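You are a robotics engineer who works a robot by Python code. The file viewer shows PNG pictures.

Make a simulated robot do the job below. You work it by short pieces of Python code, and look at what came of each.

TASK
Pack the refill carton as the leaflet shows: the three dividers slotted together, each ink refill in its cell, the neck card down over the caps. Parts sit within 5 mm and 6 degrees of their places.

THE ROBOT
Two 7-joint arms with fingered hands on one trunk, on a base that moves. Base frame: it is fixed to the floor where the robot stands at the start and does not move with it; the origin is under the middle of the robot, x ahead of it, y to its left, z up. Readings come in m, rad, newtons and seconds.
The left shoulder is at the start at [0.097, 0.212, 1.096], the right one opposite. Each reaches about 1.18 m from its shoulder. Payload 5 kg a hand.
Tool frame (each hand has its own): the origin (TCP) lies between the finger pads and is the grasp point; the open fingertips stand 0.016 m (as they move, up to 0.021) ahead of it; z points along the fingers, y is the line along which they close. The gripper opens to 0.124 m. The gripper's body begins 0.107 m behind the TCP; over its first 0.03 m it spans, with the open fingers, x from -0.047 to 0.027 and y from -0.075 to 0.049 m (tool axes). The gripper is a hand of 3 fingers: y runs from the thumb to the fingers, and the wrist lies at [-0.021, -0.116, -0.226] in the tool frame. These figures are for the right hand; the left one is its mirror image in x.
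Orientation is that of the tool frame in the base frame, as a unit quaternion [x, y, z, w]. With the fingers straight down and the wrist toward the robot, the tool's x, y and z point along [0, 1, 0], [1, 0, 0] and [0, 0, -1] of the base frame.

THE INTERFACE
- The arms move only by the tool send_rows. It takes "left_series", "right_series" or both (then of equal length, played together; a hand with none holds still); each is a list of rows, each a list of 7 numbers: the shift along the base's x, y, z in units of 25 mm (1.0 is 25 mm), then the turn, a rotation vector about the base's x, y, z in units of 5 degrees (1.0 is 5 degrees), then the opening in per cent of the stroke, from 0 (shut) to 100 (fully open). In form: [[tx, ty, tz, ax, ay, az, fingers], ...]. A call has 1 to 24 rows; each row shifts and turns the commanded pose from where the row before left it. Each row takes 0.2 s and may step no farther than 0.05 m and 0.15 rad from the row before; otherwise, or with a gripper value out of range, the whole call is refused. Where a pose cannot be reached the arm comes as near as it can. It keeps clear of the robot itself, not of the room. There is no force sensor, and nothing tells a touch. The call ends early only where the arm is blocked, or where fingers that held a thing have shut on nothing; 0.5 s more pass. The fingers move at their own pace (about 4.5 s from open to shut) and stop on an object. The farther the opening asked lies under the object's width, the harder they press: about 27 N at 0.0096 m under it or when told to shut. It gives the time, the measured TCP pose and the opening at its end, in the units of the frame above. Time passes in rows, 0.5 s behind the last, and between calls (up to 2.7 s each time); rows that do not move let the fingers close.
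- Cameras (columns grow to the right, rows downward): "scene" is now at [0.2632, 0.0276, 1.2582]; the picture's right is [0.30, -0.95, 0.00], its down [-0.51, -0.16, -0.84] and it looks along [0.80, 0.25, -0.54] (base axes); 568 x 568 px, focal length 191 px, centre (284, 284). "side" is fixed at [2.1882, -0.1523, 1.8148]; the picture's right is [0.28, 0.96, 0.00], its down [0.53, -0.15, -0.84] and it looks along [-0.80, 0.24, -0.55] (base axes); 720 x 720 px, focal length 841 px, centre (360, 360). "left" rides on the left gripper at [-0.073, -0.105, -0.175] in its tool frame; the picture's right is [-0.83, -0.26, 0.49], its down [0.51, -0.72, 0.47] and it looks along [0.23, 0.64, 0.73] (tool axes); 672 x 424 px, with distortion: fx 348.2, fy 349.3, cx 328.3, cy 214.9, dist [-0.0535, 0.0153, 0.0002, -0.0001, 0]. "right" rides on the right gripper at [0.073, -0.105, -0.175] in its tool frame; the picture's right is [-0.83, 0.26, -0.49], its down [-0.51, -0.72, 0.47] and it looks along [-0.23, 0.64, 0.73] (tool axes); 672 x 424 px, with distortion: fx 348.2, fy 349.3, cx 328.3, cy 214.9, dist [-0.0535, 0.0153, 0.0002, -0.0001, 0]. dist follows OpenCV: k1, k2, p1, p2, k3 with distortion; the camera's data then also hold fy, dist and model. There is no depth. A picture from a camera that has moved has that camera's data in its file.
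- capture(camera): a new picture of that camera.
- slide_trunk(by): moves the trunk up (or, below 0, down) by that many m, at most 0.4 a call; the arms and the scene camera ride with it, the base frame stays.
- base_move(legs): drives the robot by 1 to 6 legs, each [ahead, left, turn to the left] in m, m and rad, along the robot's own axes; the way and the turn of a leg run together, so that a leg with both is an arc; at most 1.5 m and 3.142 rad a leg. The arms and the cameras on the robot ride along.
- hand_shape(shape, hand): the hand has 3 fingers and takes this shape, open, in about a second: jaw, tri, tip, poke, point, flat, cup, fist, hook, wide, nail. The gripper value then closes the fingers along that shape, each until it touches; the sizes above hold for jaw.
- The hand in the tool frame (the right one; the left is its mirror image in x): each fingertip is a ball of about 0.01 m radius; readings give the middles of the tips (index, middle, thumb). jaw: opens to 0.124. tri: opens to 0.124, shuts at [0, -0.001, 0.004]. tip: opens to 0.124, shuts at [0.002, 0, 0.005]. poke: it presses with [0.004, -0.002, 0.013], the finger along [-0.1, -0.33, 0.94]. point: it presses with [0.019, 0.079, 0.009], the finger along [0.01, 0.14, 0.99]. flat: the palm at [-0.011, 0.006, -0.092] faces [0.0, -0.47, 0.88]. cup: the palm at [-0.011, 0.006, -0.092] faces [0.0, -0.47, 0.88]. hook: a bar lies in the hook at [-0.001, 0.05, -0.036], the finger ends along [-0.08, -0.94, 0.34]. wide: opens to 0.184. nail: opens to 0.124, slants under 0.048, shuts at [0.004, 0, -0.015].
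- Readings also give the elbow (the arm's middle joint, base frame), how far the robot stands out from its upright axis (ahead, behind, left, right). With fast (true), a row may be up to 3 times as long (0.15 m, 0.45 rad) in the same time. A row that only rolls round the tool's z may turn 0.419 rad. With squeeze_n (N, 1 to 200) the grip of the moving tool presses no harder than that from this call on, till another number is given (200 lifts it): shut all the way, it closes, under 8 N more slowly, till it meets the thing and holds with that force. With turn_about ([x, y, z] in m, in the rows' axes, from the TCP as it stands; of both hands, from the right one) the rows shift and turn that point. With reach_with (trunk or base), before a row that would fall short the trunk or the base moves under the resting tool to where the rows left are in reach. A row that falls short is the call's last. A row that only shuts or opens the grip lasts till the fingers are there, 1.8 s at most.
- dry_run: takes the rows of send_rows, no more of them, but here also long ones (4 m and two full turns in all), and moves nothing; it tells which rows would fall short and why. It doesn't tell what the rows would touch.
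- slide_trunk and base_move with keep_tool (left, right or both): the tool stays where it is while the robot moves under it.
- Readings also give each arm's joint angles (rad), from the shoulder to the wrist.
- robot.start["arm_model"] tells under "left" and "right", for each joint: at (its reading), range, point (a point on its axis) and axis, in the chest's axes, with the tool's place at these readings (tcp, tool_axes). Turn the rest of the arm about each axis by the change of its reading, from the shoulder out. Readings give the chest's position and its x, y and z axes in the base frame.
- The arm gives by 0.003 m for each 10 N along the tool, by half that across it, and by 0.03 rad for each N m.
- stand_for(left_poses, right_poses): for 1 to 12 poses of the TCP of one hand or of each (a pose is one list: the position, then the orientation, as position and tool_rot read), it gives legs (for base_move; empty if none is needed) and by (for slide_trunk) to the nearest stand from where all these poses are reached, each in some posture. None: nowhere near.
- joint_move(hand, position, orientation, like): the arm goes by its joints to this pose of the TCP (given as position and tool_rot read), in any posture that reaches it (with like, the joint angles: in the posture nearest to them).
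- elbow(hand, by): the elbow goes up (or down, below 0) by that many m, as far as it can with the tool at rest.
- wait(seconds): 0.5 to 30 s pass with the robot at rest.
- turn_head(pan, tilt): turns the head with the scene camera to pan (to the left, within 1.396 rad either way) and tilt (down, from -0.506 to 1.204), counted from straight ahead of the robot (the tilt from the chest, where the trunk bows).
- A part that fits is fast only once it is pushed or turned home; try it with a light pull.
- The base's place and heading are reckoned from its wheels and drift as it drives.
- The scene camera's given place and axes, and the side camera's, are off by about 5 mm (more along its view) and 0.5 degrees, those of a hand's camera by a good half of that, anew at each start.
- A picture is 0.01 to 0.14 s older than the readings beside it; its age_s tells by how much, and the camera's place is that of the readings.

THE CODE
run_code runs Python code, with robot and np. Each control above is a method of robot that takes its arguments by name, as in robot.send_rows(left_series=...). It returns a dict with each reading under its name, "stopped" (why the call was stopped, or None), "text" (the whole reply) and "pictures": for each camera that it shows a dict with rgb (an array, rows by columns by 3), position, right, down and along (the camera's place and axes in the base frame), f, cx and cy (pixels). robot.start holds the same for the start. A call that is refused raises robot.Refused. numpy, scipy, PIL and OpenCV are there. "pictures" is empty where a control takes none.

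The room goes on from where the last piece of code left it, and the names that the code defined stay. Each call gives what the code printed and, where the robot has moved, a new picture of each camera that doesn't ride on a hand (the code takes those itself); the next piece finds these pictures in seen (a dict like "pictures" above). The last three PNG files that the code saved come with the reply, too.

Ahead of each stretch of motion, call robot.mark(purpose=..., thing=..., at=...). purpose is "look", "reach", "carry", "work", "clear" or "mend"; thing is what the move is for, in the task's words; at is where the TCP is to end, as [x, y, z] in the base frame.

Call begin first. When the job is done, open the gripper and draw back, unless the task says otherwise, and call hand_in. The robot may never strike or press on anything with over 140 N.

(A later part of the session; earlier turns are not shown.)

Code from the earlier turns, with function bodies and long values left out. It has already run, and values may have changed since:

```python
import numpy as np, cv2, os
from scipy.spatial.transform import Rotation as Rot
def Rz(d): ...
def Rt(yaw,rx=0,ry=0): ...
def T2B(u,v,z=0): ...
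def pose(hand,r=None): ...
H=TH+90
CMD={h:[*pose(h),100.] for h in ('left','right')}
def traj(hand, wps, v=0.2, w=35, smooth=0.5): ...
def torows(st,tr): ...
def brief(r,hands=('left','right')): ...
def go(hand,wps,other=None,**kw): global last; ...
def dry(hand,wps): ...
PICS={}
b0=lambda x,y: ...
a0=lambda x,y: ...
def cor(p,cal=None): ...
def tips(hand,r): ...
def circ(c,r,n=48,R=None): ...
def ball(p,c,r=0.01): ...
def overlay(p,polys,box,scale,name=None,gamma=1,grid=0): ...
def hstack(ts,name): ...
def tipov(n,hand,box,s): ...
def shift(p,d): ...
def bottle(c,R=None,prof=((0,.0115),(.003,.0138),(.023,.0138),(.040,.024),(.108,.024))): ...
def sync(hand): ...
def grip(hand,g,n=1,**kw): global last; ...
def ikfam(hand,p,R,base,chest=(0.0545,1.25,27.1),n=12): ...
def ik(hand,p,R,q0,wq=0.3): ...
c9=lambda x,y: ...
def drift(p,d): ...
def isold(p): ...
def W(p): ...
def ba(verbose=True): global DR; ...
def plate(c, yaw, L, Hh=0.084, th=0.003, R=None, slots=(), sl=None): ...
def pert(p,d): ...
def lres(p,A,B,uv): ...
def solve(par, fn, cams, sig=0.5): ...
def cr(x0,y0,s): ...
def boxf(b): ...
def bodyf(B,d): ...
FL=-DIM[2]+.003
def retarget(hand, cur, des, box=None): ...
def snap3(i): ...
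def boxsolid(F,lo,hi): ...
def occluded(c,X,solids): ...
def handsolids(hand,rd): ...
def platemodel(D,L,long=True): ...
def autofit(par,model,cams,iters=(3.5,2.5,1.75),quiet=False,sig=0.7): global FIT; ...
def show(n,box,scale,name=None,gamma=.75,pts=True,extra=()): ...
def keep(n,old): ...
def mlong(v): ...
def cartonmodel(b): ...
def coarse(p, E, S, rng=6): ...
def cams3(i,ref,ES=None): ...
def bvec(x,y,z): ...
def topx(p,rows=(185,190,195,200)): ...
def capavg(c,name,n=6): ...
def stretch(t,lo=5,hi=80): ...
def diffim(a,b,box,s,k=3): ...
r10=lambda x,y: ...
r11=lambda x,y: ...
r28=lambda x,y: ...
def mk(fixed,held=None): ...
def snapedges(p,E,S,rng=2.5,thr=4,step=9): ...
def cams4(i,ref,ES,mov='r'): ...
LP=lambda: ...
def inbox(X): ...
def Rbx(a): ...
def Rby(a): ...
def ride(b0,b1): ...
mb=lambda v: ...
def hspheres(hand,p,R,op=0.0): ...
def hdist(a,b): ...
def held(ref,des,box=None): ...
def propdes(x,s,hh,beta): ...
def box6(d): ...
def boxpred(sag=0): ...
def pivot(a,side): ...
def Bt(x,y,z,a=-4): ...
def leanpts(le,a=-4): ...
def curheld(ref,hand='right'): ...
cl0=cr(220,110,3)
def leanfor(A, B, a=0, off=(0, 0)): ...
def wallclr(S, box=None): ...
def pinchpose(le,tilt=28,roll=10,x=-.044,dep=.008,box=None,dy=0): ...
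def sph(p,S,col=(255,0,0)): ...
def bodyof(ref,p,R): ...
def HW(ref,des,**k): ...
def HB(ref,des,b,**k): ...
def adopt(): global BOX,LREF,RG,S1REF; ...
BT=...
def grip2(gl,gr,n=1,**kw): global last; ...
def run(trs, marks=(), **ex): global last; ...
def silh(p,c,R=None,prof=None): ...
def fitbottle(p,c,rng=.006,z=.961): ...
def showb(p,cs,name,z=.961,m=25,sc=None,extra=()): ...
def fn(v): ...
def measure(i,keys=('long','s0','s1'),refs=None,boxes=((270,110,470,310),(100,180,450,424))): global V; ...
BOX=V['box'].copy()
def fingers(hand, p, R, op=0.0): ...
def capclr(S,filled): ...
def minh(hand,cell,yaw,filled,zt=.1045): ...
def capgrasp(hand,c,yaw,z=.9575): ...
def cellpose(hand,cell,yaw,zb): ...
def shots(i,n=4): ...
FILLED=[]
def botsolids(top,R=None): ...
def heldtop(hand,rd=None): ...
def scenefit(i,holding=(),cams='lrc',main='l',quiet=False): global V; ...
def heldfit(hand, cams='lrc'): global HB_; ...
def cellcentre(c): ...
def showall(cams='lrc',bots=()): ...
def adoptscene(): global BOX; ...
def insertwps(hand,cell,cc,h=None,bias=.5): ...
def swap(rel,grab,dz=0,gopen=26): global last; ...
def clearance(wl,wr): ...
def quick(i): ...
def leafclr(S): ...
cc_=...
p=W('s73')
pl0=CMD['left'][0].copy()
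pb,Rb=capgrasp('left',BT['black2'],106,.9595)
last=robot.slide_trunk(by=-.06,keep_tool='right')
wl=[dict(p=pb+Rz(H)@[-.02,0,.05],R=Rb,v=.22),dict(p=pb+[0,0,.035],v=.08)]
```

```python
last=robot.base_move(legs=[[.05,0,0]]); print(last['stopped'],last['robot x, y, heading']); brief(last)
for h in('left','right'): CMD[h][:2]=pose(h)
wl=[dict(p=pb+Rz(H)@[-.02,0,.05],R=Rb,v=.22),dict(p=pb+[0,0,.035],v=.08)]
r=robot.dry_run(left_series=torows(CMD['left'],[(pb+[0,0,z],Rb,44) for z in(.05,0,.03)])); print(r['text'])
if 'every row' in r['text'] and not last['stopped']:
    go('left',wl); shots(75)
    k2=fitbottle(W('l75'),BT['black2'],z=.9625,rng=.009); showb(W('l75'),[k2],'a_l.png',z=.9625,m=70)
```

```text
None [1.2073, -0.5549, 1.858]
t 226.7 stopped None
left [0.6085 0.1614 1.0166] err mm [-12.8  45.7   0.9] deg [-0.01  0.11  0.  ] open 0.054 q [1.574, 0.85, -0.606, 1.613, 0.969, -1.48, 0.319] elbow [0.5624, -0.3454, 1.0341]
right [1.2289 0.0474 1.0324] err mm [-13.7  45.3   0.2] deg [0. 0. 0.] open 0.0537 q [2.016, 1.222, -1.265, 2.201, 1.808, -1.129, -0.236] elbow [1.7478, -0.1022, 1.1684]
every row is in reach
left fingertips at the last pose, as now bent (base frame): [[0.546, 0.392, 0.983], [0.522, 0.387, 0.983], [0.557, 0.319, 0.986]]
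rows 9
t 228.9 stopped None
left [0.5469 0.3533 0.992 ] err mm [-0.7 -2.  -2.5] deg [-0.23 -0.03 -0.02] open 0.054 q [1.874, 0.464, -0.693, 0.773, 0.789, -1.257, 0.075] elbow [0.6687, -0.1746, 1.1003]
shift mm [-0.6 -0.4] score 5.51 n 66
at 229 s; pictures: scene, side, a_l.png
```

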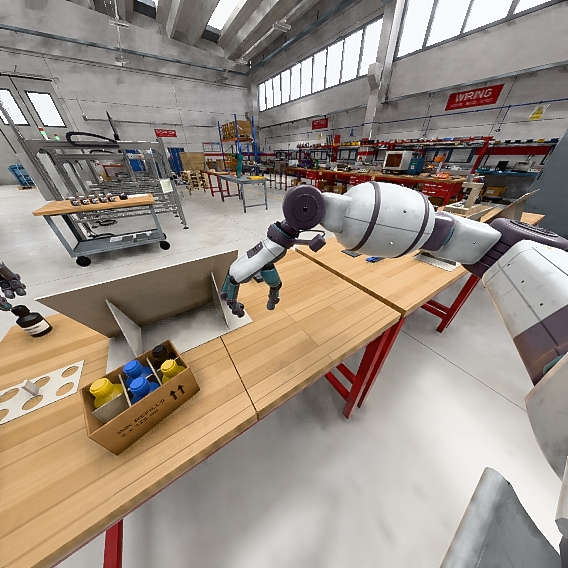

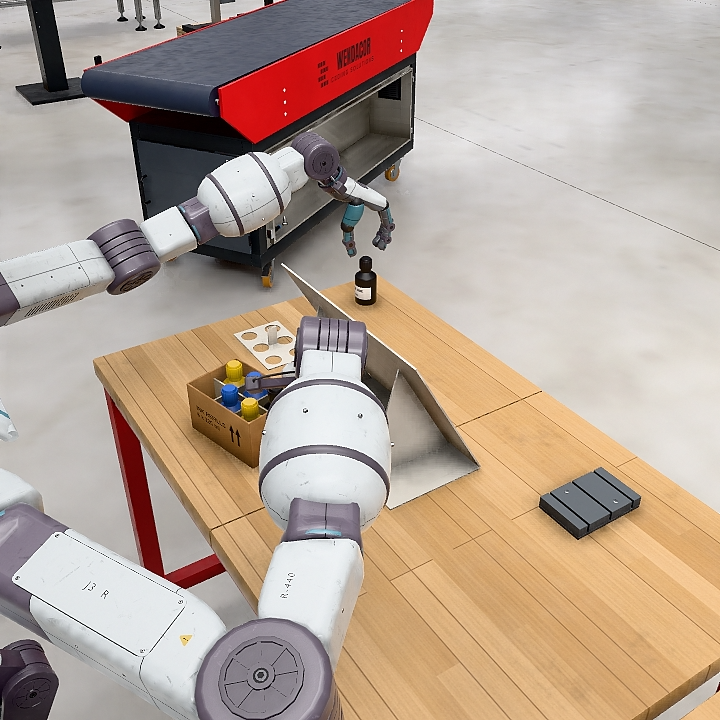

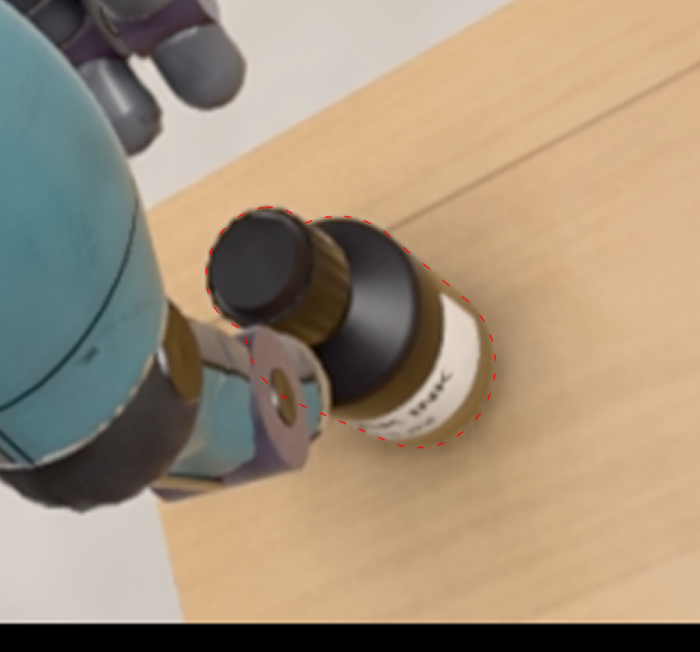

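```python
pb,Rb=capgrasp('left',k2,106,.9595)
go('left',[dict(p=pb+[.0004,.0012,.001],g=34,v=.05)],smooth=.3); grip('left',0,squeeze_n=14)
shots(76,2); overlay(PICS['l76'],[],(220,160,520,424),3,'a_l.png',.7)
for y in(45,55,60,66,72):
    print(y,minh('left','NL',y,FILLED,.106),ik('left',*cellpose('left','NL',y,FL),last['left_joint angles']),ik('left',*cellpose('left','NL',y,.015),last['left_joint angles']))
pl0=CMD['left'][0].copy(); ph,Rh=cellpose('left','NL',69,.016); ph=ph+bvec(-.002,.002,0)
wl=[dict(p=pl0+[0,0,.02],v=.06),dict(p=pl0+Rz(H)@[-.07,-.01,.085],v=.18),dict(p=T2B(.18,.25,1.08),R=Rt(82),v=.23),dict(p=ph+bvec(-.06,-.002,.016),R=Rh,v=.2),dict(p=ph+[0,0,.012],v=.12),dict(p=ph,t=.25)]
tl=traj('left',wl); print(len(tl))
for a in tl[::3]: print(leafclr(hspheres('left',a[0],a[1],.025)),ik('left',a[0],a[1],last['left_joint angles']))
dry('left',wl+[dict(p=ph+[0,0,-.11])])
```

```text
rows 5
t 230.4 stopped None
left [0.5466 0.355  0.9582] err mm [-0.8 -1.1 -2.3] deg [-0.23 -0.03 -0.02] open 0.0408 q [1.845, 0.466, -0.721, 0.761, 0.806, -1.204, 0.08] elbow [0.6699, -0.1764, 1.0872]
t 232.3 stopped None
left [0.5463 0.3568 0.9592] err mm [-1.1  0.7 -1.3] deg [-0.11 -0.02 -0.02] open 0.0196 q [1.845, 0.468, -0.721, 0.763, 0.806, -1.204, 0.08] elbow [0.6699, -0.1764, 1.0872]
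[[-0.009, 0.0163, 0.0049], [0.0158, 0.0187, 0.0039], [-0.0007, -0.0229, 0.0045]]
45 (np.float64(3.0), np.float64(1.5)) (array([ 1.41,  0.98, -0.72,  2.33,  1.39, -1.34,  0.08]), np.float64(0.0), array([-0.1 , -0.12,  1.01]), array([0.26, 0.08, 1.19])) (array([ 1.66,  0.96, -0.72,  2.29,  1.57, -1.45,  0.16]), np.float64(0.0), array([-0.09, -0.08,  1.07]), array([0.26, 0.08, 1.3 ]))
55 (np.float64(1.5), np.float64(-0.2)) (array([ 1.4 ,  0.98, -0.72,  2.37,  1.26, -1.37,  0.29]), np.float64(0.0), array([-0.1 , -0.12,  1.01]), array([0.27, 0.06, 1.19])) (array([ 1.67,  0.95, -0.72,  2.33,  1.47, -1.48,  0.35]), np.float64(0.0), array([-0.09, -0.08,  1.07]), array([0.27, 0.06, 1.3 ]))
60 (np.float64(0.0), np.float64(-0.6)) (array([ 1.4 ,  0.97, -0.72,  2.39,  1.2 , -1.4 ,  0.39]), np.float64(0.0), array([-0.1 , -0.12,  1.01]), array([0.27, 0.05, 1.19])) (array([ 1.67,  0.95, -0.72,  2.35,  1.42, -1.51,  0.45]), np.float64(0.0), array([-0.09, -0.07,  1.07]), array([0.27, 0.05, 1.3 ]))
66 (np.float64(1.5), np.float64(1.3)) (array([ 1.39,  0.95, -0.72,  2.42,  1.13, -1.45,  0.5 ]), np.float64(0.0), array([-0.09, -0.12,  1.  ]), array([0.28, 0.04, 1.19])) (array([ 1.67,  0.93, -0.72,  2.37,  1.36, -1.56,  0.57]), np.float64(0.0), array([-0.09, -0.07,  1.07]), array([0.28, 0.04, 1.3 ]))
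72 (np.float64(2.5), np.float64(3.5)) (array([ 1.39,  0.93, -0.72,  2.44,  1.06, -1.5 ,  0.62]), np.float64(0.0), array([-0.09, -0.11,  1.  ]), array([0.29, 0.03, 1.19])) (array([ 1.67,  0.92, -0.72,  2.39,  1.3 , -1.61,  0.68]), np.float64(0.0), array([-0.08, -0.06,  1.07]), array([0.29, 0.03, 1.3 ]))
23
0.098 (array([ 1.85,  0.47, -0.72,  0.77,  0.8 , -1.21,  0.08]), np.float64(0.0), array([0.09, 0.07, 1.09]), array([0.1 , 0.51, 1.19]))
0.105 (array([ 1.84,  0.53, -0.72,  0.92,  0.82, -1.3 ,  0.15]), np.float64(0.0), array([0.06, 0.06, 1.09]), array([0.1 , 0.48, 1.23]))
0.131 (array([ 1.77,  0.71, -0.72,  1.34,  0.94, -1.46,  0.28]), np.float64(0.0), array([-0.01,  0.01,  1.08]), array([0.11, 0.38, 1.28]))
0.118 (array([ 1.69,  0.95, -0.72,  1.74,  1.16, -1.48,  0.32]), np.float64(0.0), array([-0.09, -0.07,  1.08]), array([0.11, 0.26, 1.29]))
0.085 (array([ 1.66,  1.14, -0.72,  2.04,  1.36, -1.43,  0.35]), np.float64(0.0), array([-0.14, -0.15,  1.11]), array([0.12, 0.15, 1.31]))
0.086 (array([ 1.68,  1.17, -0.72,  2.27,  1.44, -1.44,  0.45]), np.float64(0.0), array([-0.15, -0.15,  1.12]), array([0.18, 0.07, 1.31]))
0.126 (array([ 1.71,  1.04, -0.72,  2.38,  1.42, -1.52,  0.58]), np.float64(0.0), array([-0.12, -0.1 ,  1.1 ]), array([0.25, 0.03, 1.31]))
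0.118 (array([ 1.68,  0.93, -0.72,  2.38,  1.33, -1.58,  0.62]), np.float64(0.0), array([-0.09, -0.07,  1.07]), array([0.28, 0.04, 1.3 ]))
every row is in reach
left fingertips at the last pose, as now bent (base frame): [[0.939, -0.047, 0.957], [0.917, -0.035, 0.957], [0.918, -0.081, 0.958]]
at 232 s; pictures: scene, side, a_l.png
```

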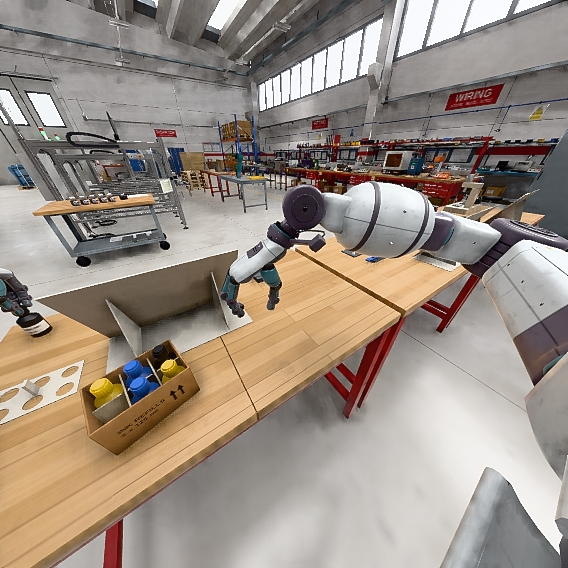

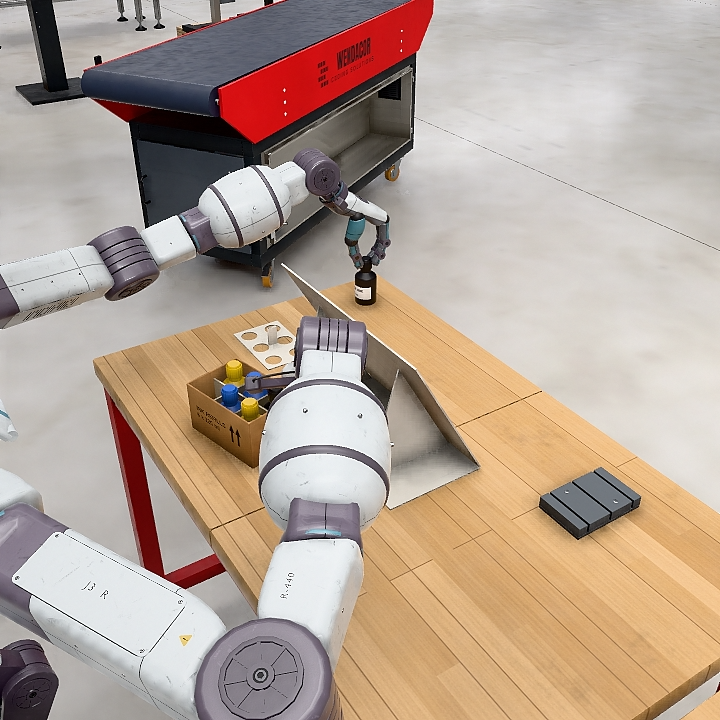

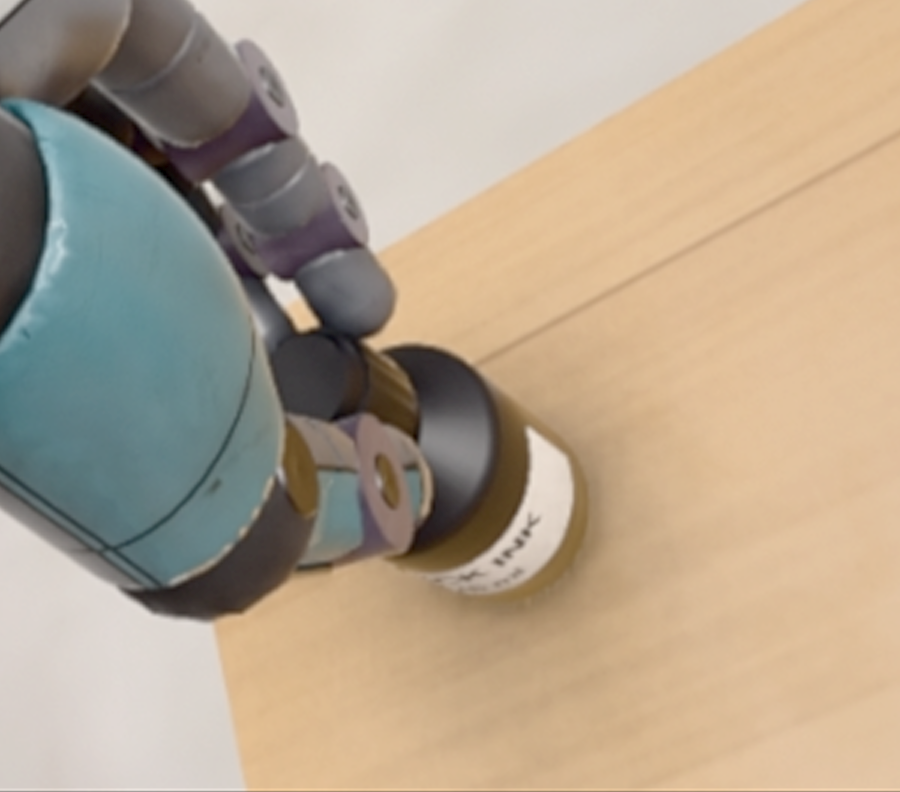

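```python
ph,Rh=cellpose('left','NL',72,.016); ph=ph+bvec(-.002,.002,0)
wl=[dict(p=pl0+[0,0,.02],v=.06),dict(p=pl0+Rz(H)@[-.07,-.01,.085],v=.18),dict(p=T2B(.19,.25,1.08),R=Rt(84),v=.23),dict(p=ph+bvec(-.06,.004,.016),R=Rh,v=.2),dict(p=ph+[0,0,.012],v=.12),dict(p=ph,t=.25)]
robot.mark(purpose='carry',thing='black refill',at=cellpose('left','NL',72,FL+.004)[0].tolist())
go('left',wl)
shots(77); LASTI=77; scenefit(77,['left'],main='l'); heldfit('left'); cc_=cellcentre('NL'); showall(bots=[(HB_['t'],HB_['R'])])
```

```text
rows 22
t 237.2 stopped None
left [ 0.924  -0.0584  1.071 ] err mm [-2.  -0.1 -1.6] deg [-0.1   0.13  0.05] open 0.0196 q [1.566, 0.836, -0.579, 2.391, 1.264, -1.723, 0.639] elbow [0.565, -0.3435, 1.032]
coarse left (np.float64(-3.0), np.float64(2.0))
coarse right (np.float64(0.5), np.float64(1.0))
coarse scene (np.float64(0.0), np.float64(0.5))
n {'l': 92, 'r': 76, 'c': 52} med 0.15
box [958.7  -6.  952.1] [29.59] +- [0.9 0.9 0.4] [0.14]
long [  1.2   0.5 -95.3] [0.41 0.11 0.46] +- [0.9 0.6 0.5] [0.35 0.3  0.37]
s0 [ 28.9   0.7 -95.6] [-0.09  0.03 89.9 ] +- [0.5 1.  0.4] [0.35 0.28 0.32]
s1 [-27.5  -0.1 -95.5] [ 0.05  0.01 89.14] +- [0.5 1.  0.4] [0.32 0.29 0.5 ]
@l [-0.1 -0.2  0.3] [-0.   -0.01 -0.1 ]
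@r [0.2 0.5 0.5] [ 0.01 -0.07  0.09]
@c [ 0.   0.1 -0.6] [-0.01 -0.01 -0.01]
held n {'l': 56, 'r': 39, 'c': 68} top [-58.4 -27.4 124.1] bottom [-57.8 -28.5  15.1] dtop [-0.2 -0.4  1.9]
cell NL width mm 54.5 53.5 centre -56.6 -28.8
at 237 s; pictures: scene, side, a_l.png, a_r.png, a_c.png
```

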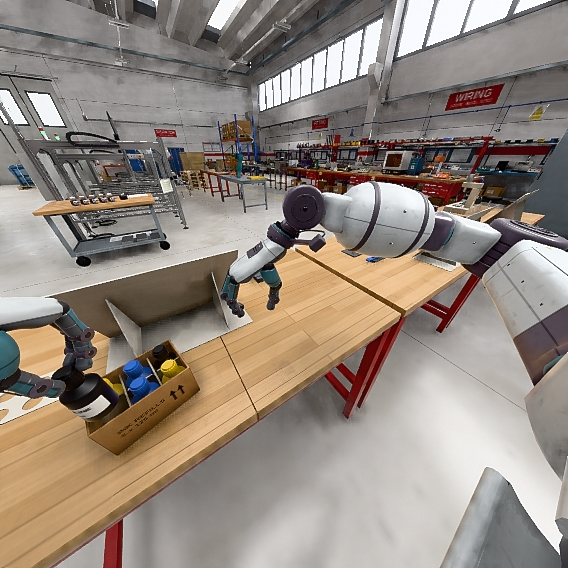

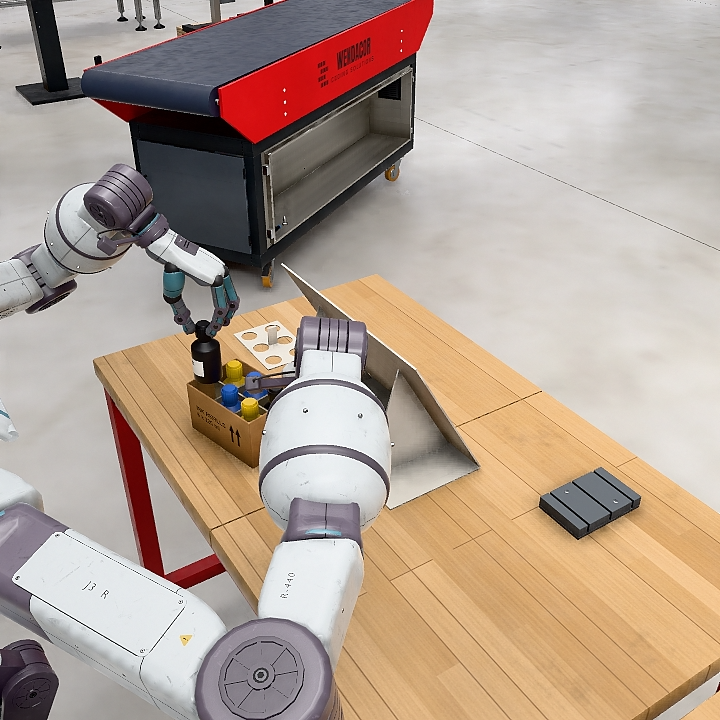

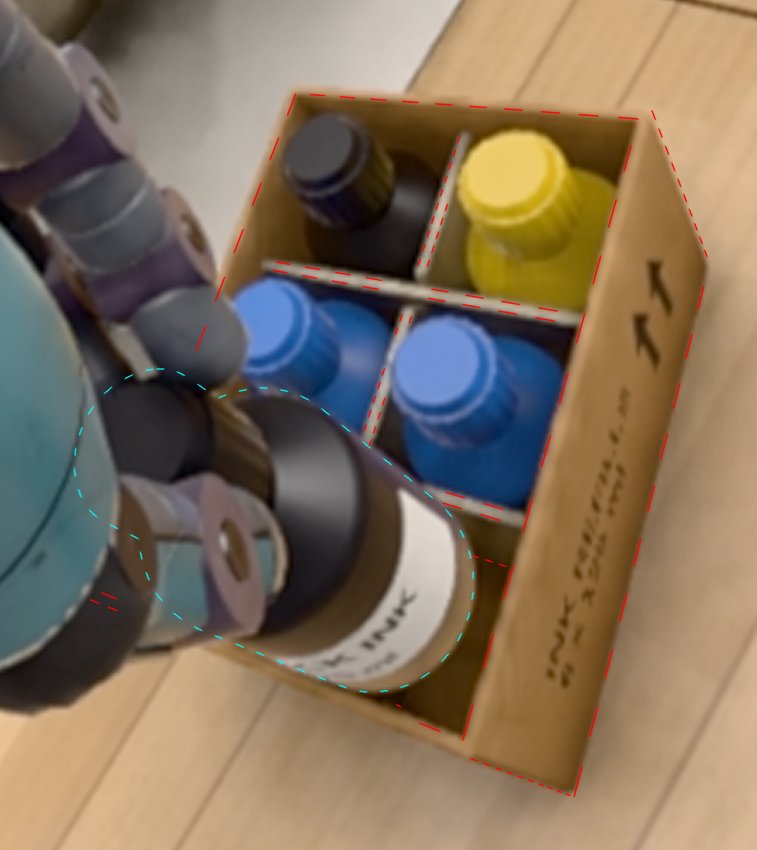

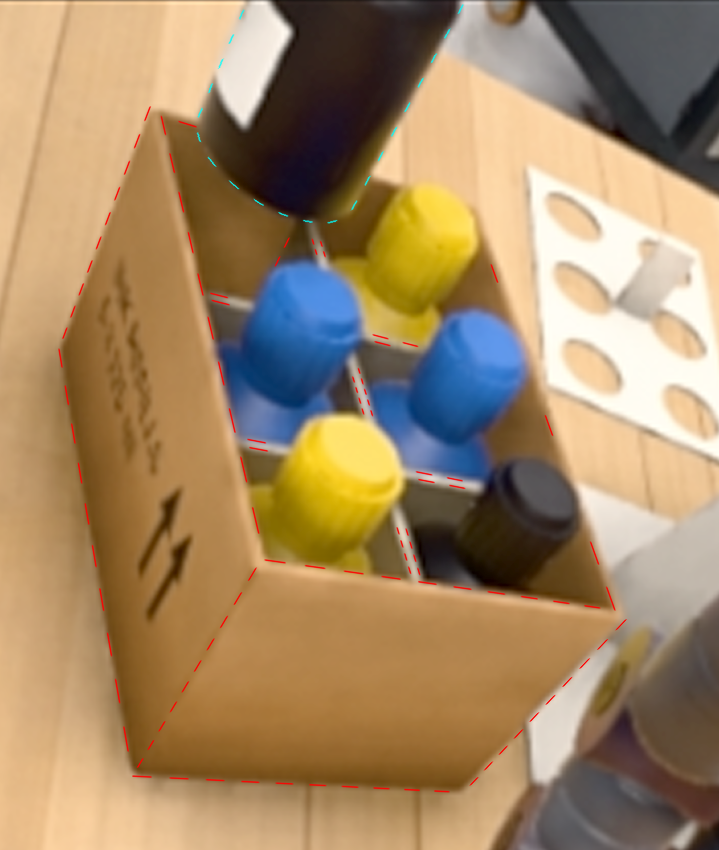

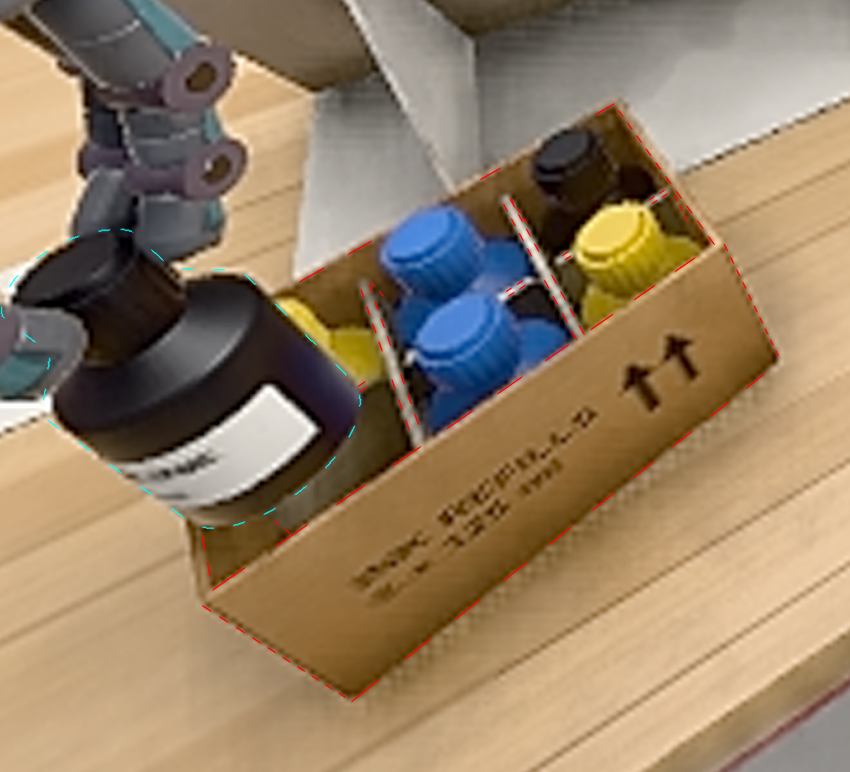

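```python
adoptscene(); wl=insertwps('left','NL',cc_,bias=.55)
q0=list(last['left_joint angles']); print(ik('left',wl[-1]['p'],wl[0]['R'],q0)); q0[2]=-.4; print(ik('left',wl[-1]['p'],wl[0]['R'],q0))
go('left',wl,smooth=.25)
def quick(i):
    shots(i,2)
    overlay(PICS['l%d'%i],[],(220,60,672,424),2.2,'a_l.png',.7)
    overlay(PICS['c%d'%i],[],(49,311,209,461),6,'a_c.png',.75)
    overlay(PICS['r%d'%i],[],(180,0,400,220),4,'a_r.png',.8)
quick(78)
```

```text
release height mm 5.5 cap clearance 3.459758823762269
(array([ 1.29,  0.84, -0.58,  2.44,  1.03, -1.63,  0.56]), np.float64(0.0), array([-0.06, -0.11,  0.95]), array([0.29, 0.03, 1.19]))
(array([ 1.17,  0.67, -0.4 ,  2.44,  0.96, -1.8 ,  0.44]), np.float64(0.0), array([-0.  , -0.1 ,  0.89]), array([0.29, 0.03, 1.19]))
rows 14
t 240.4 stopped None
left [ 0.927  -0.0588  0.9661] err mm [-0.  -0.3 -0.7] deg [-0.24 -0.14  0.  ] open 0.02 q [1.346, 0.892, -0.649, 2.436, 1.054, -1.566, 0.59] elbow [0.5659, -0.3962, 0.9792]
at 240 s; pictures: scene, side, a_l.png, a_c.png, a_r.png
```

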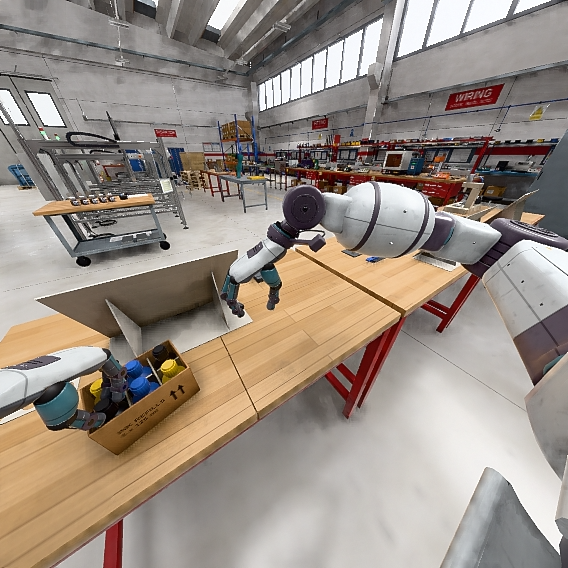

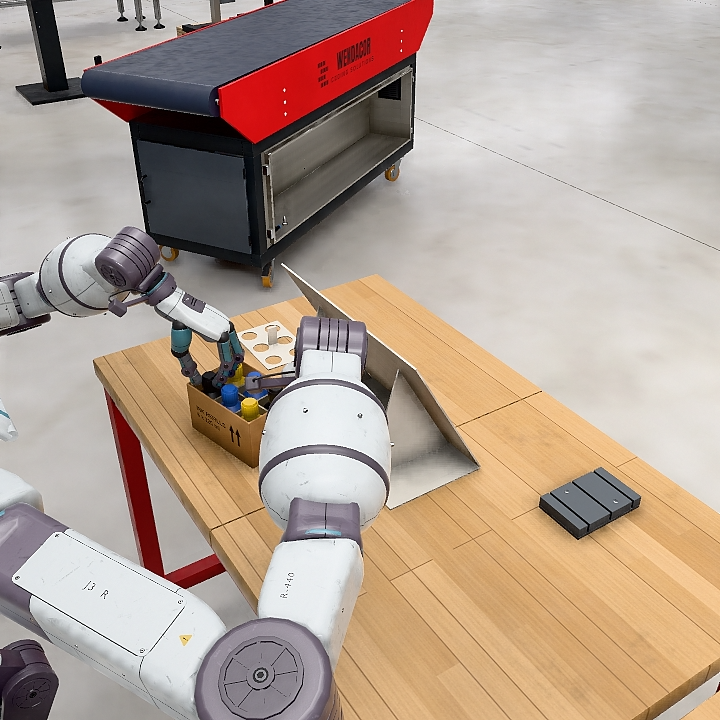

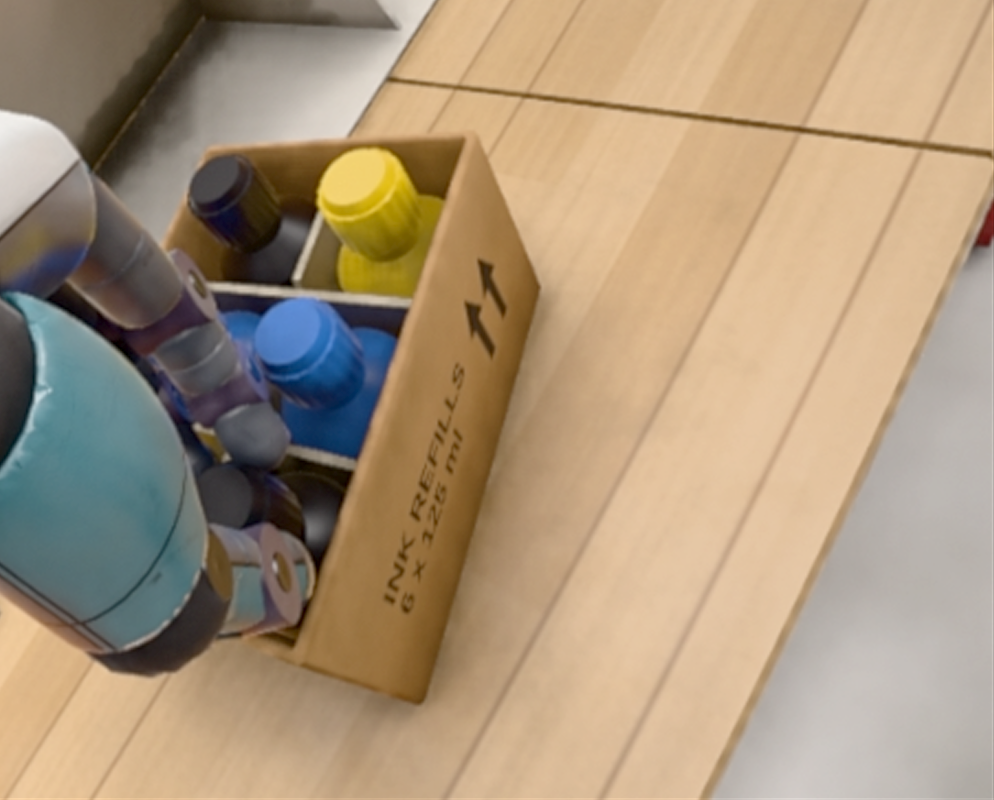

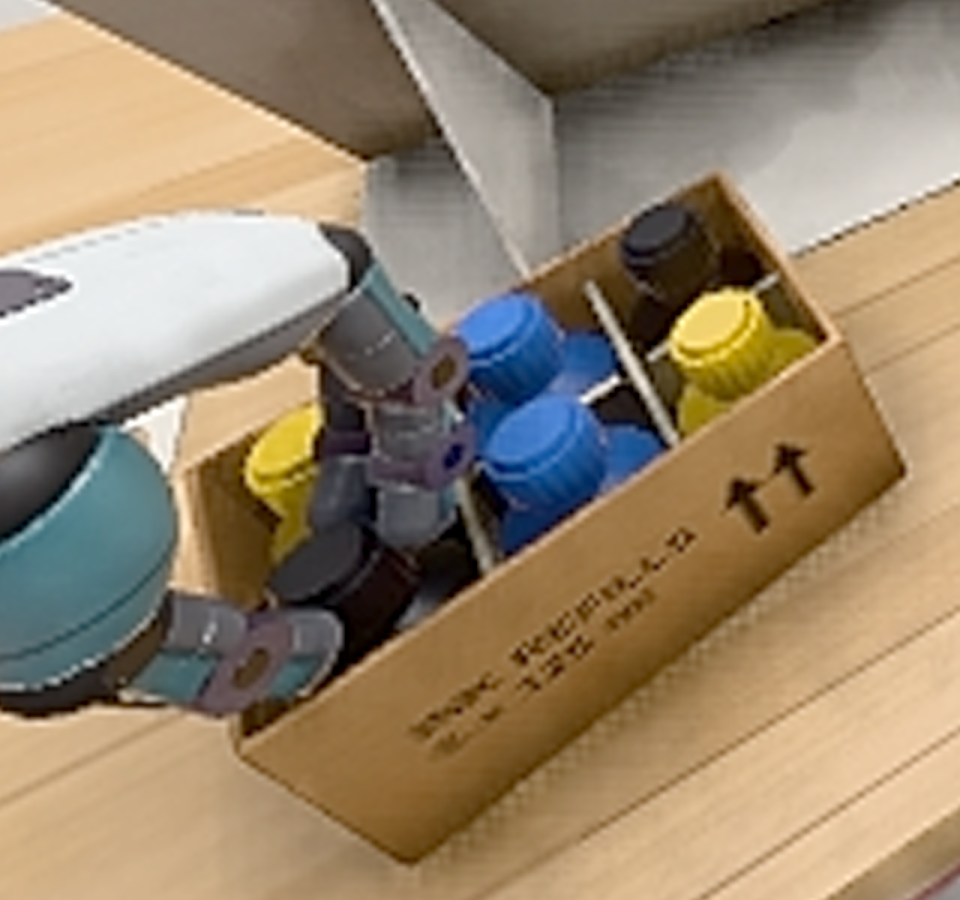

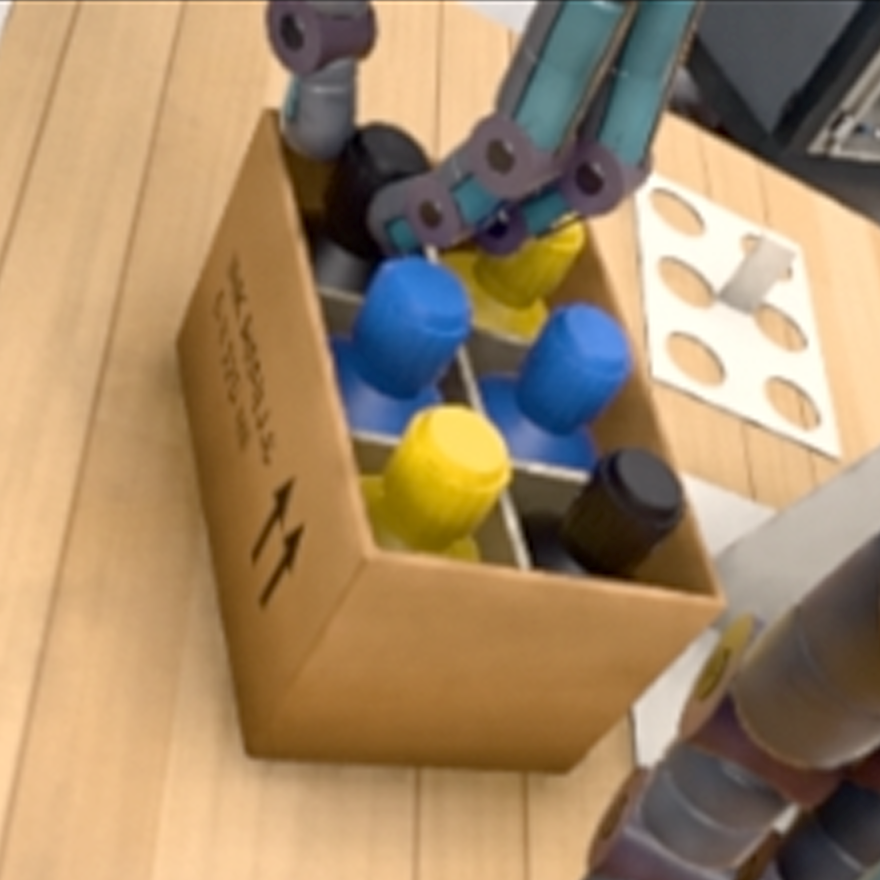

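```python
c74=cr(230,20,5)
def cardf(c): return lambda x,y,z: c[:3]+Rz(c[3])@np.array([x,y,z])
def fn(v):
    K=cardf(v['card']); a,b=v['dim']/2; t,w,h=v['tab']/[2,2,1]; px,py=v['pitch']
    o=[('l',K(-a,b,0),cl0(501,700)),('l',K(a,b,0),cl0(875,461)),('l',K(a,-b,0),cl0(1120,735)),('l',(K(-a,b,0),K(-a,-b,0)),cl0(620,938)),('l',(K(a,-b,0),K(-a,-b,0)),cl0(768,938))]
    o+=[('l',K(x*px,y*py,0),cl0(*u)) for (x,y),u in zip([(-1,1),(0,1),(1,1),(-1,-1),(0,-1),(1,-1)],[(592,728),(724,646),(862,560),(679,882),(826,797),(981,704)])]
    o+=[('l',K(-t,w,h),cl0(722,671)),('l',K(t,w,h),cl0(737,661)),('l',K(t,-w,h),cl0(776,718)),('l',K(-t,-w,h),cl0(759,727)),('l',K(t,-w,0),cl0(795,738)),('l',K(-t,-w,0),cl0(781,747))]
    o+=[('r',K(-a,-b,0),c74(638,153)),('r',K(a,-b,0),c74(895,513)),('r',K(t,-w,0),c74(748,318)),('r',K(t,w,0),c74(787,338)),('r',K(t,-w,h),c74(809,243)),('r',K(t,w,h),c74(848,264))]
    return o
v,cp=solve(dict(card=(np.r_[.670,.106,.8555,15.9],np.r_[.005,.005,.002,2]),dim=(np.r_[.165,.109],.002),tab=(np.r_[.005,.02,.035],np.r_[.002,.004,.008]),pitch=(np.r_[.057,.0285],.002)),fn,dict(l=(W('l74'),.0007,.12),r=(W('r74'),.002,.2)))
VC=v; K=cardf(v['card'])
def cardlines(K,hr=.0175):
    a,b=VC['dim']/2; t,w,h=VC['tab']/[2,2,1]; px,py=VC['pitch']; th=np.linspace(0,2*np.pi,33)
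    L=[np.array([K(x,y,0) for x,y in((-a,-b),(0,-b),(a,-b),(a,0),(a,b),(0,b),(-a,b),(-a,0),(-a,-b))]),np.array([K(x,y,h) for x,y in((-t,-w),(t,-w),(t,w),(-t,w),(-t,-w))])]
    L+=[np.array([K(x,y,0),K(x,y,h)]) for x in(-t,t) for y in(-w,w)]
    return L+[np.array([K(x*px+hr*np.cos(q_),y*py+hr*np.sin(q_),0) for q_ in th]) for x in(-1,0,1) for y in(-1,1)]
overlay(cp['l'],cardlines(K),(380,255,600,424),5,'a_l.png',1.2)
overlay(W('r78'),cardlines(K),(325,30,405,125),9,'a_r.png',1.5)
overlay(W('s78'),cardlines(K),(225,310,320,380),10,'a_s.png',1.5)
```

```text
rms 7.08 [(18, 'r', [-42.7, -19.6])]
card [ 0.6678  0.1063  0.8555 15.8221] +- [0.0011 0.0011 0.0016 0.1857]
dim [0.1654 0.1086] +- [0.0008 0.0006]
tab [0.0056 0.0195 0.0414] +- [0.0004 0.0004 0.0008]
pitch [0.0566 0.0284] +- [0.0004 0.0002]
@l [ 0.  0. -0.] [-0.02  0.03  0.06]
@r [-0.1 -0.2  0.1] [-0.09  0.05 -0.15]
at 240 s; pictures: a_l.png, a_r.png, a_s.png
```

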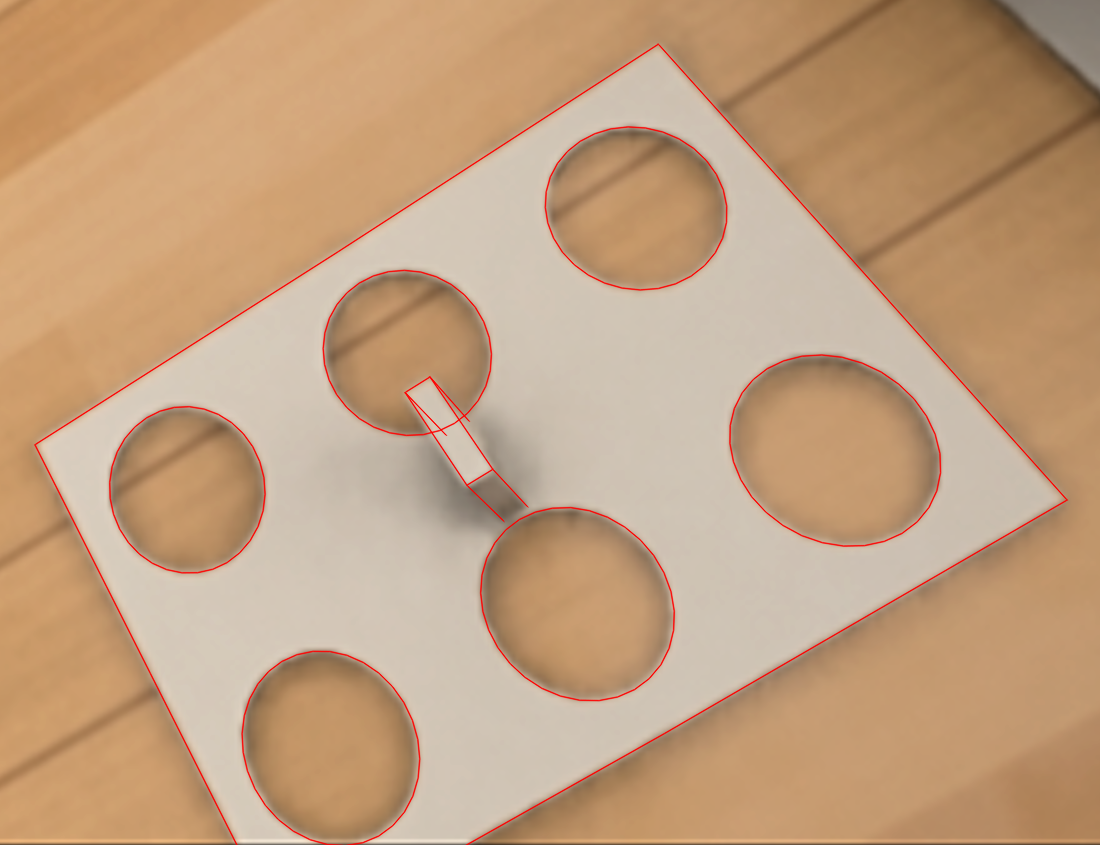

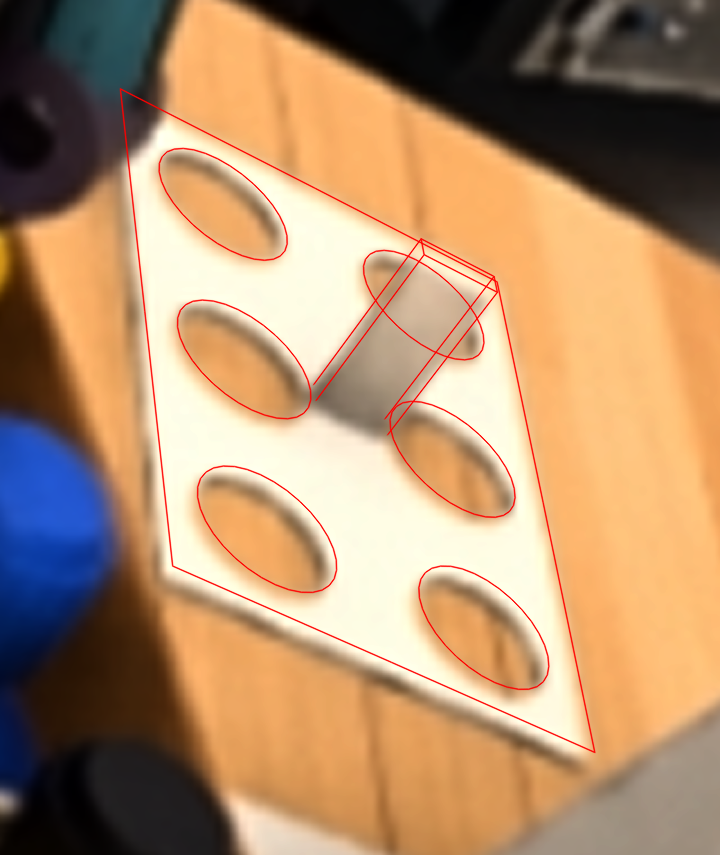

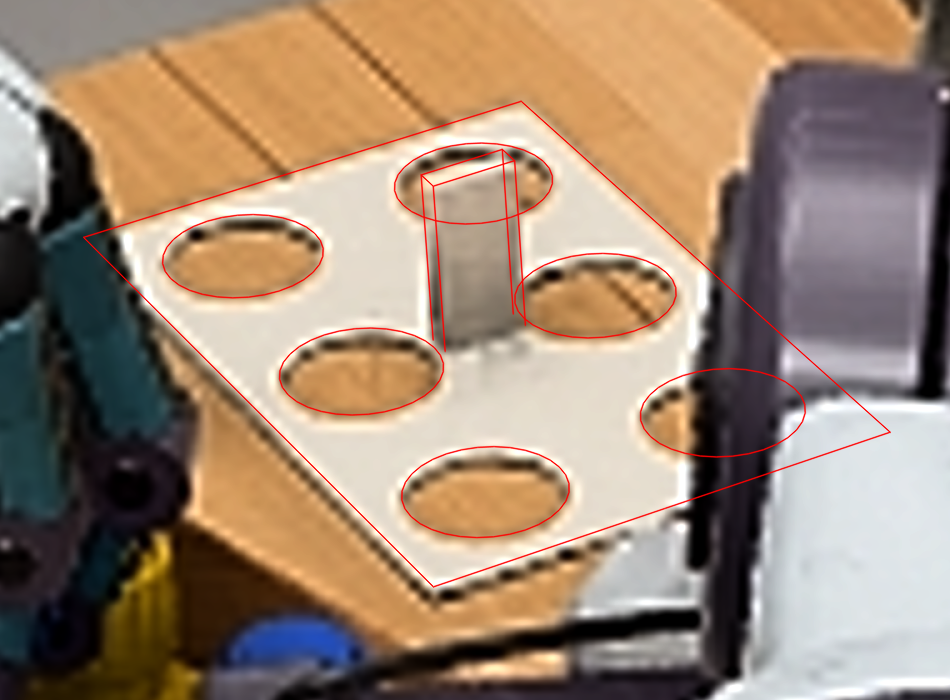

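```python
RxT=lambda a:Rot.from_euler('x',a,degrees=True).as_matrix()
def tabgrasp(c,dep=.008):
    R=Rt(c[3])@RxT(-2.6); return c[:3]+[0,0,VC['tab'][2]-dep]-R@[.0032,-.0008,.0042],R
pc_,Rc_=tabgrasp(VC['card']); print(pc_,Rc_@[0,-np.sin(np.radians(2.6)),np.cos(np.radians(2.6))])
for j3 in(-.5,-.65,-.9,-1.15):
    q0=list(last['left_joint angles']); q0[2]=j3
    print(j3,ik('left',pc_,Rc_,q0),ik('left',*tabgrasp(np.r_[BOX[:3]+[0,0,-.0125],BOX[3]]),q0))
pl0=CMD['left'][0].copy()
wl=[dict(p=pl0+[0,0,.032],v=.07),dict(p=pl0+bvec(-.04,.02,.05),R=Rt(66),v=.14),dict(p=pc_+Rz(16)@[.025,-.04,.085],R=Rt(22)@RxT(-2.6),g=18,v=.2),dict(p=pc_+[0,0,.055],R=Rc_,v=.14),dict(p=pc_+[0,0,.03],v=.08)]
print([leafclr(hspheres('left',a[0],a[1],.03)) for a in traj('left',wl)]); dry('left',wl+[dict(p=pc_)])
```

```text
[0.6692 0.1034 0.8932] [-0. -0. -1.]
-0.5 (array([ 1.44,  0.73, -0.5 ,  1.35,  1.6 , -1.73, -1.17]), np.float64(0.0), array([-0.02, -0.05,  0.97]), array([0.04, 0.37, 1.11])) (array([ 1.31,  0.64, -0.5 ,  2.15,  1.41, -1.62, -0.23]), np.float64(0.0), array([ 0.01, -0.06,  0.92]), array([0.29, 0.15, 1.2 ]))
-0.65 (array([ 1.5 ,  0.8 , -0.65,  1.35,  1.7 , -1.64, -1.18]), np.float64(0.0), array([-0.04, -0.05,  1.  ]), array([0.04, 0.37, 1.11])) (array([ 1.41,  0.75, -0.65,  2.15,  1.48, -1.47, -0.21]), np.float64(0.0), array([-0.03, -0.06,  0.97]), array([0.29, 0.15, 1.2 ]))
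-0.9 (array([ 1.62,  0.88, -0.9 ,  1.35,  1.85, -1.52, -1.21]), np.float64(0.0), array([-0.07, -0.06,  1.04]), array([0.04, 0.37, 1.11])) (array([ 1.6 ,  0.88, -0.9 ,  2.15,  1.57, -1.27, -0.21]), np.float64(0.0), array([-0.07, -0.06,  1.04]), array([0.29, 0.15, 1.2 ]))
-1.15 (array([ 1.76,  0.93, -1.15,  1.35,  1.99, -1.41, -1.24]), np.float64(0.0), array([-0.08, -0.06,  1.09]), array([0.04, 0.37, 1.11])) (array([ 1.8 ,  0.96, -1.15,  2.15,  1.64, -1.12, -0.21]), np.float64(0.0), array([-0.09, -0.06,  1.1 ]), array([0.29, 0.15, 1.2 ]))
[np.float64(0.116), np.float64(0.116), np.float64(0.116), np.float64(0.114), np.float64(0.107), np.float64(0.092), np.float64(0.07), np.float64(0.047), np.float64(0.029), np.float64(0.026), np.float64(0.039), np.float64(0.055), np.float64(0.068), np.float64(0.076), np.float64(0.08), np.float64(0.08), np.float64(0.08)]
every row is in reach
left fingertips at the last pose, as now bent (base frame): [[0.686, 0.1, 0.889], [0.682, 0.124, 0.889], [0.646, 0.097, 0.888]]
at 240 s; pictures: scene, side
```

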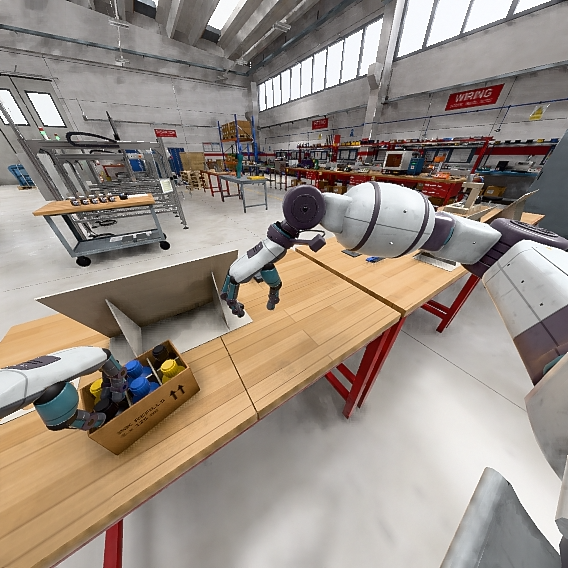

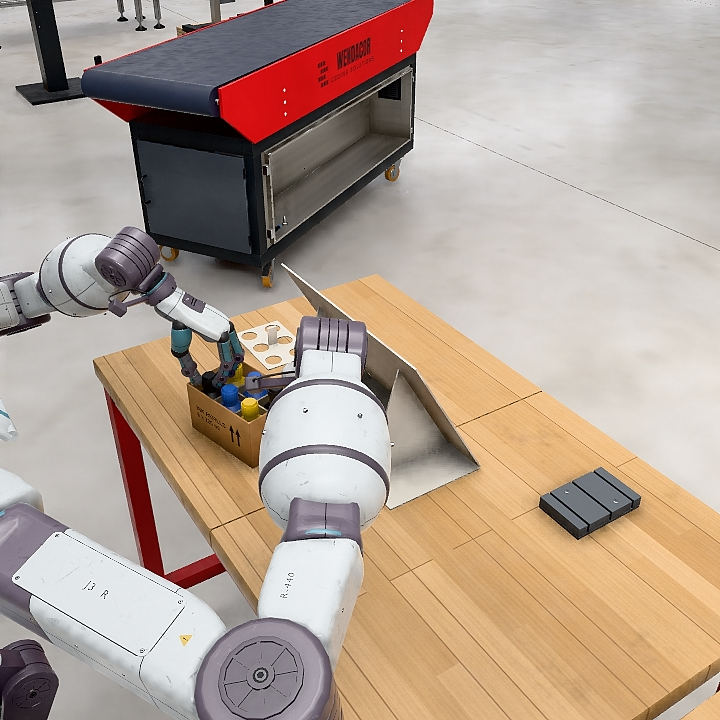

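```python
wl[1]['p']=pl0+bvec(-.055,.012,.05); wl[2]['p']=pc_+Rz(16)@[.012,-.05,.085]
print(min(leafclr(hspheres('left',a[0],a[1],.03)) for a in traj('left',wl)))
robot.mark(purpose='clear',thing='black refill',at=(pl0+[0,0,.032]).tolist())
if swap('left',None,0,gopen=24):
    FILLED.append('NL')
    robot.mark(purpose='reach',thing='neck card',at=pc_.tolist())
    go('left',wl); shots(79)
    overlay(W('l79'),cardlines(K),(280,130,540,424),4,'a_l.png',1.2)
    overlay(PICS['r79'],[],(200,10,420,210),5,'a_r.png',1.)
    overlay(PICS['c79'],[],(69,331,209,461),7,'a_c.png',.75)
```

```text
0.041
t 242.0 stopped None
left [ 0.9259 -0.0592  0.9654] err mm [-1.1 -0.7 -1.4] deg [-0.24 -0.14  0.  ] open 0.0315 q [1.347, 0.892, -0.649, 2.436, 1.056, -1.569, 0.592] elbow [0.5627, -0.397, 0.9795]
right [1.2295 0.0483 1.0315] err mm [ 0.6  0.9 -0.9] deg [0. 0. 0.] open 0.0537 q [2.016, 1.222, -1.265, 2.203, 1.806, -1.129, -0.236] elbow [1.7478, -0.1022, 1.1684]
[[-0.0089, 0.0229, 0.0051], [0.016, 0.024, 0.0042], [0.0, -0.0268, 0.0037]] [[0.0084, 0.0374, 0.0044], [-0.0163, 0.0376, 0.0056], [-0.0003, -0.0371, 0.0023]]
rows 17
t 245.7 stopped None
left [0.6689 0.1024 0.9206] err mm [-0.3 -1.  -2.6] deg [-0.19 -0.05  0.11] open 0.0223 q [1.503, 0.77, -0.578, 1.354, 1.672, -1.709, -1.147] elbow [0.5851, -0.3265, 1.0003]
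at 246 s; pictures: scene, side, a_l.png, a_r.png, a_c.png
```

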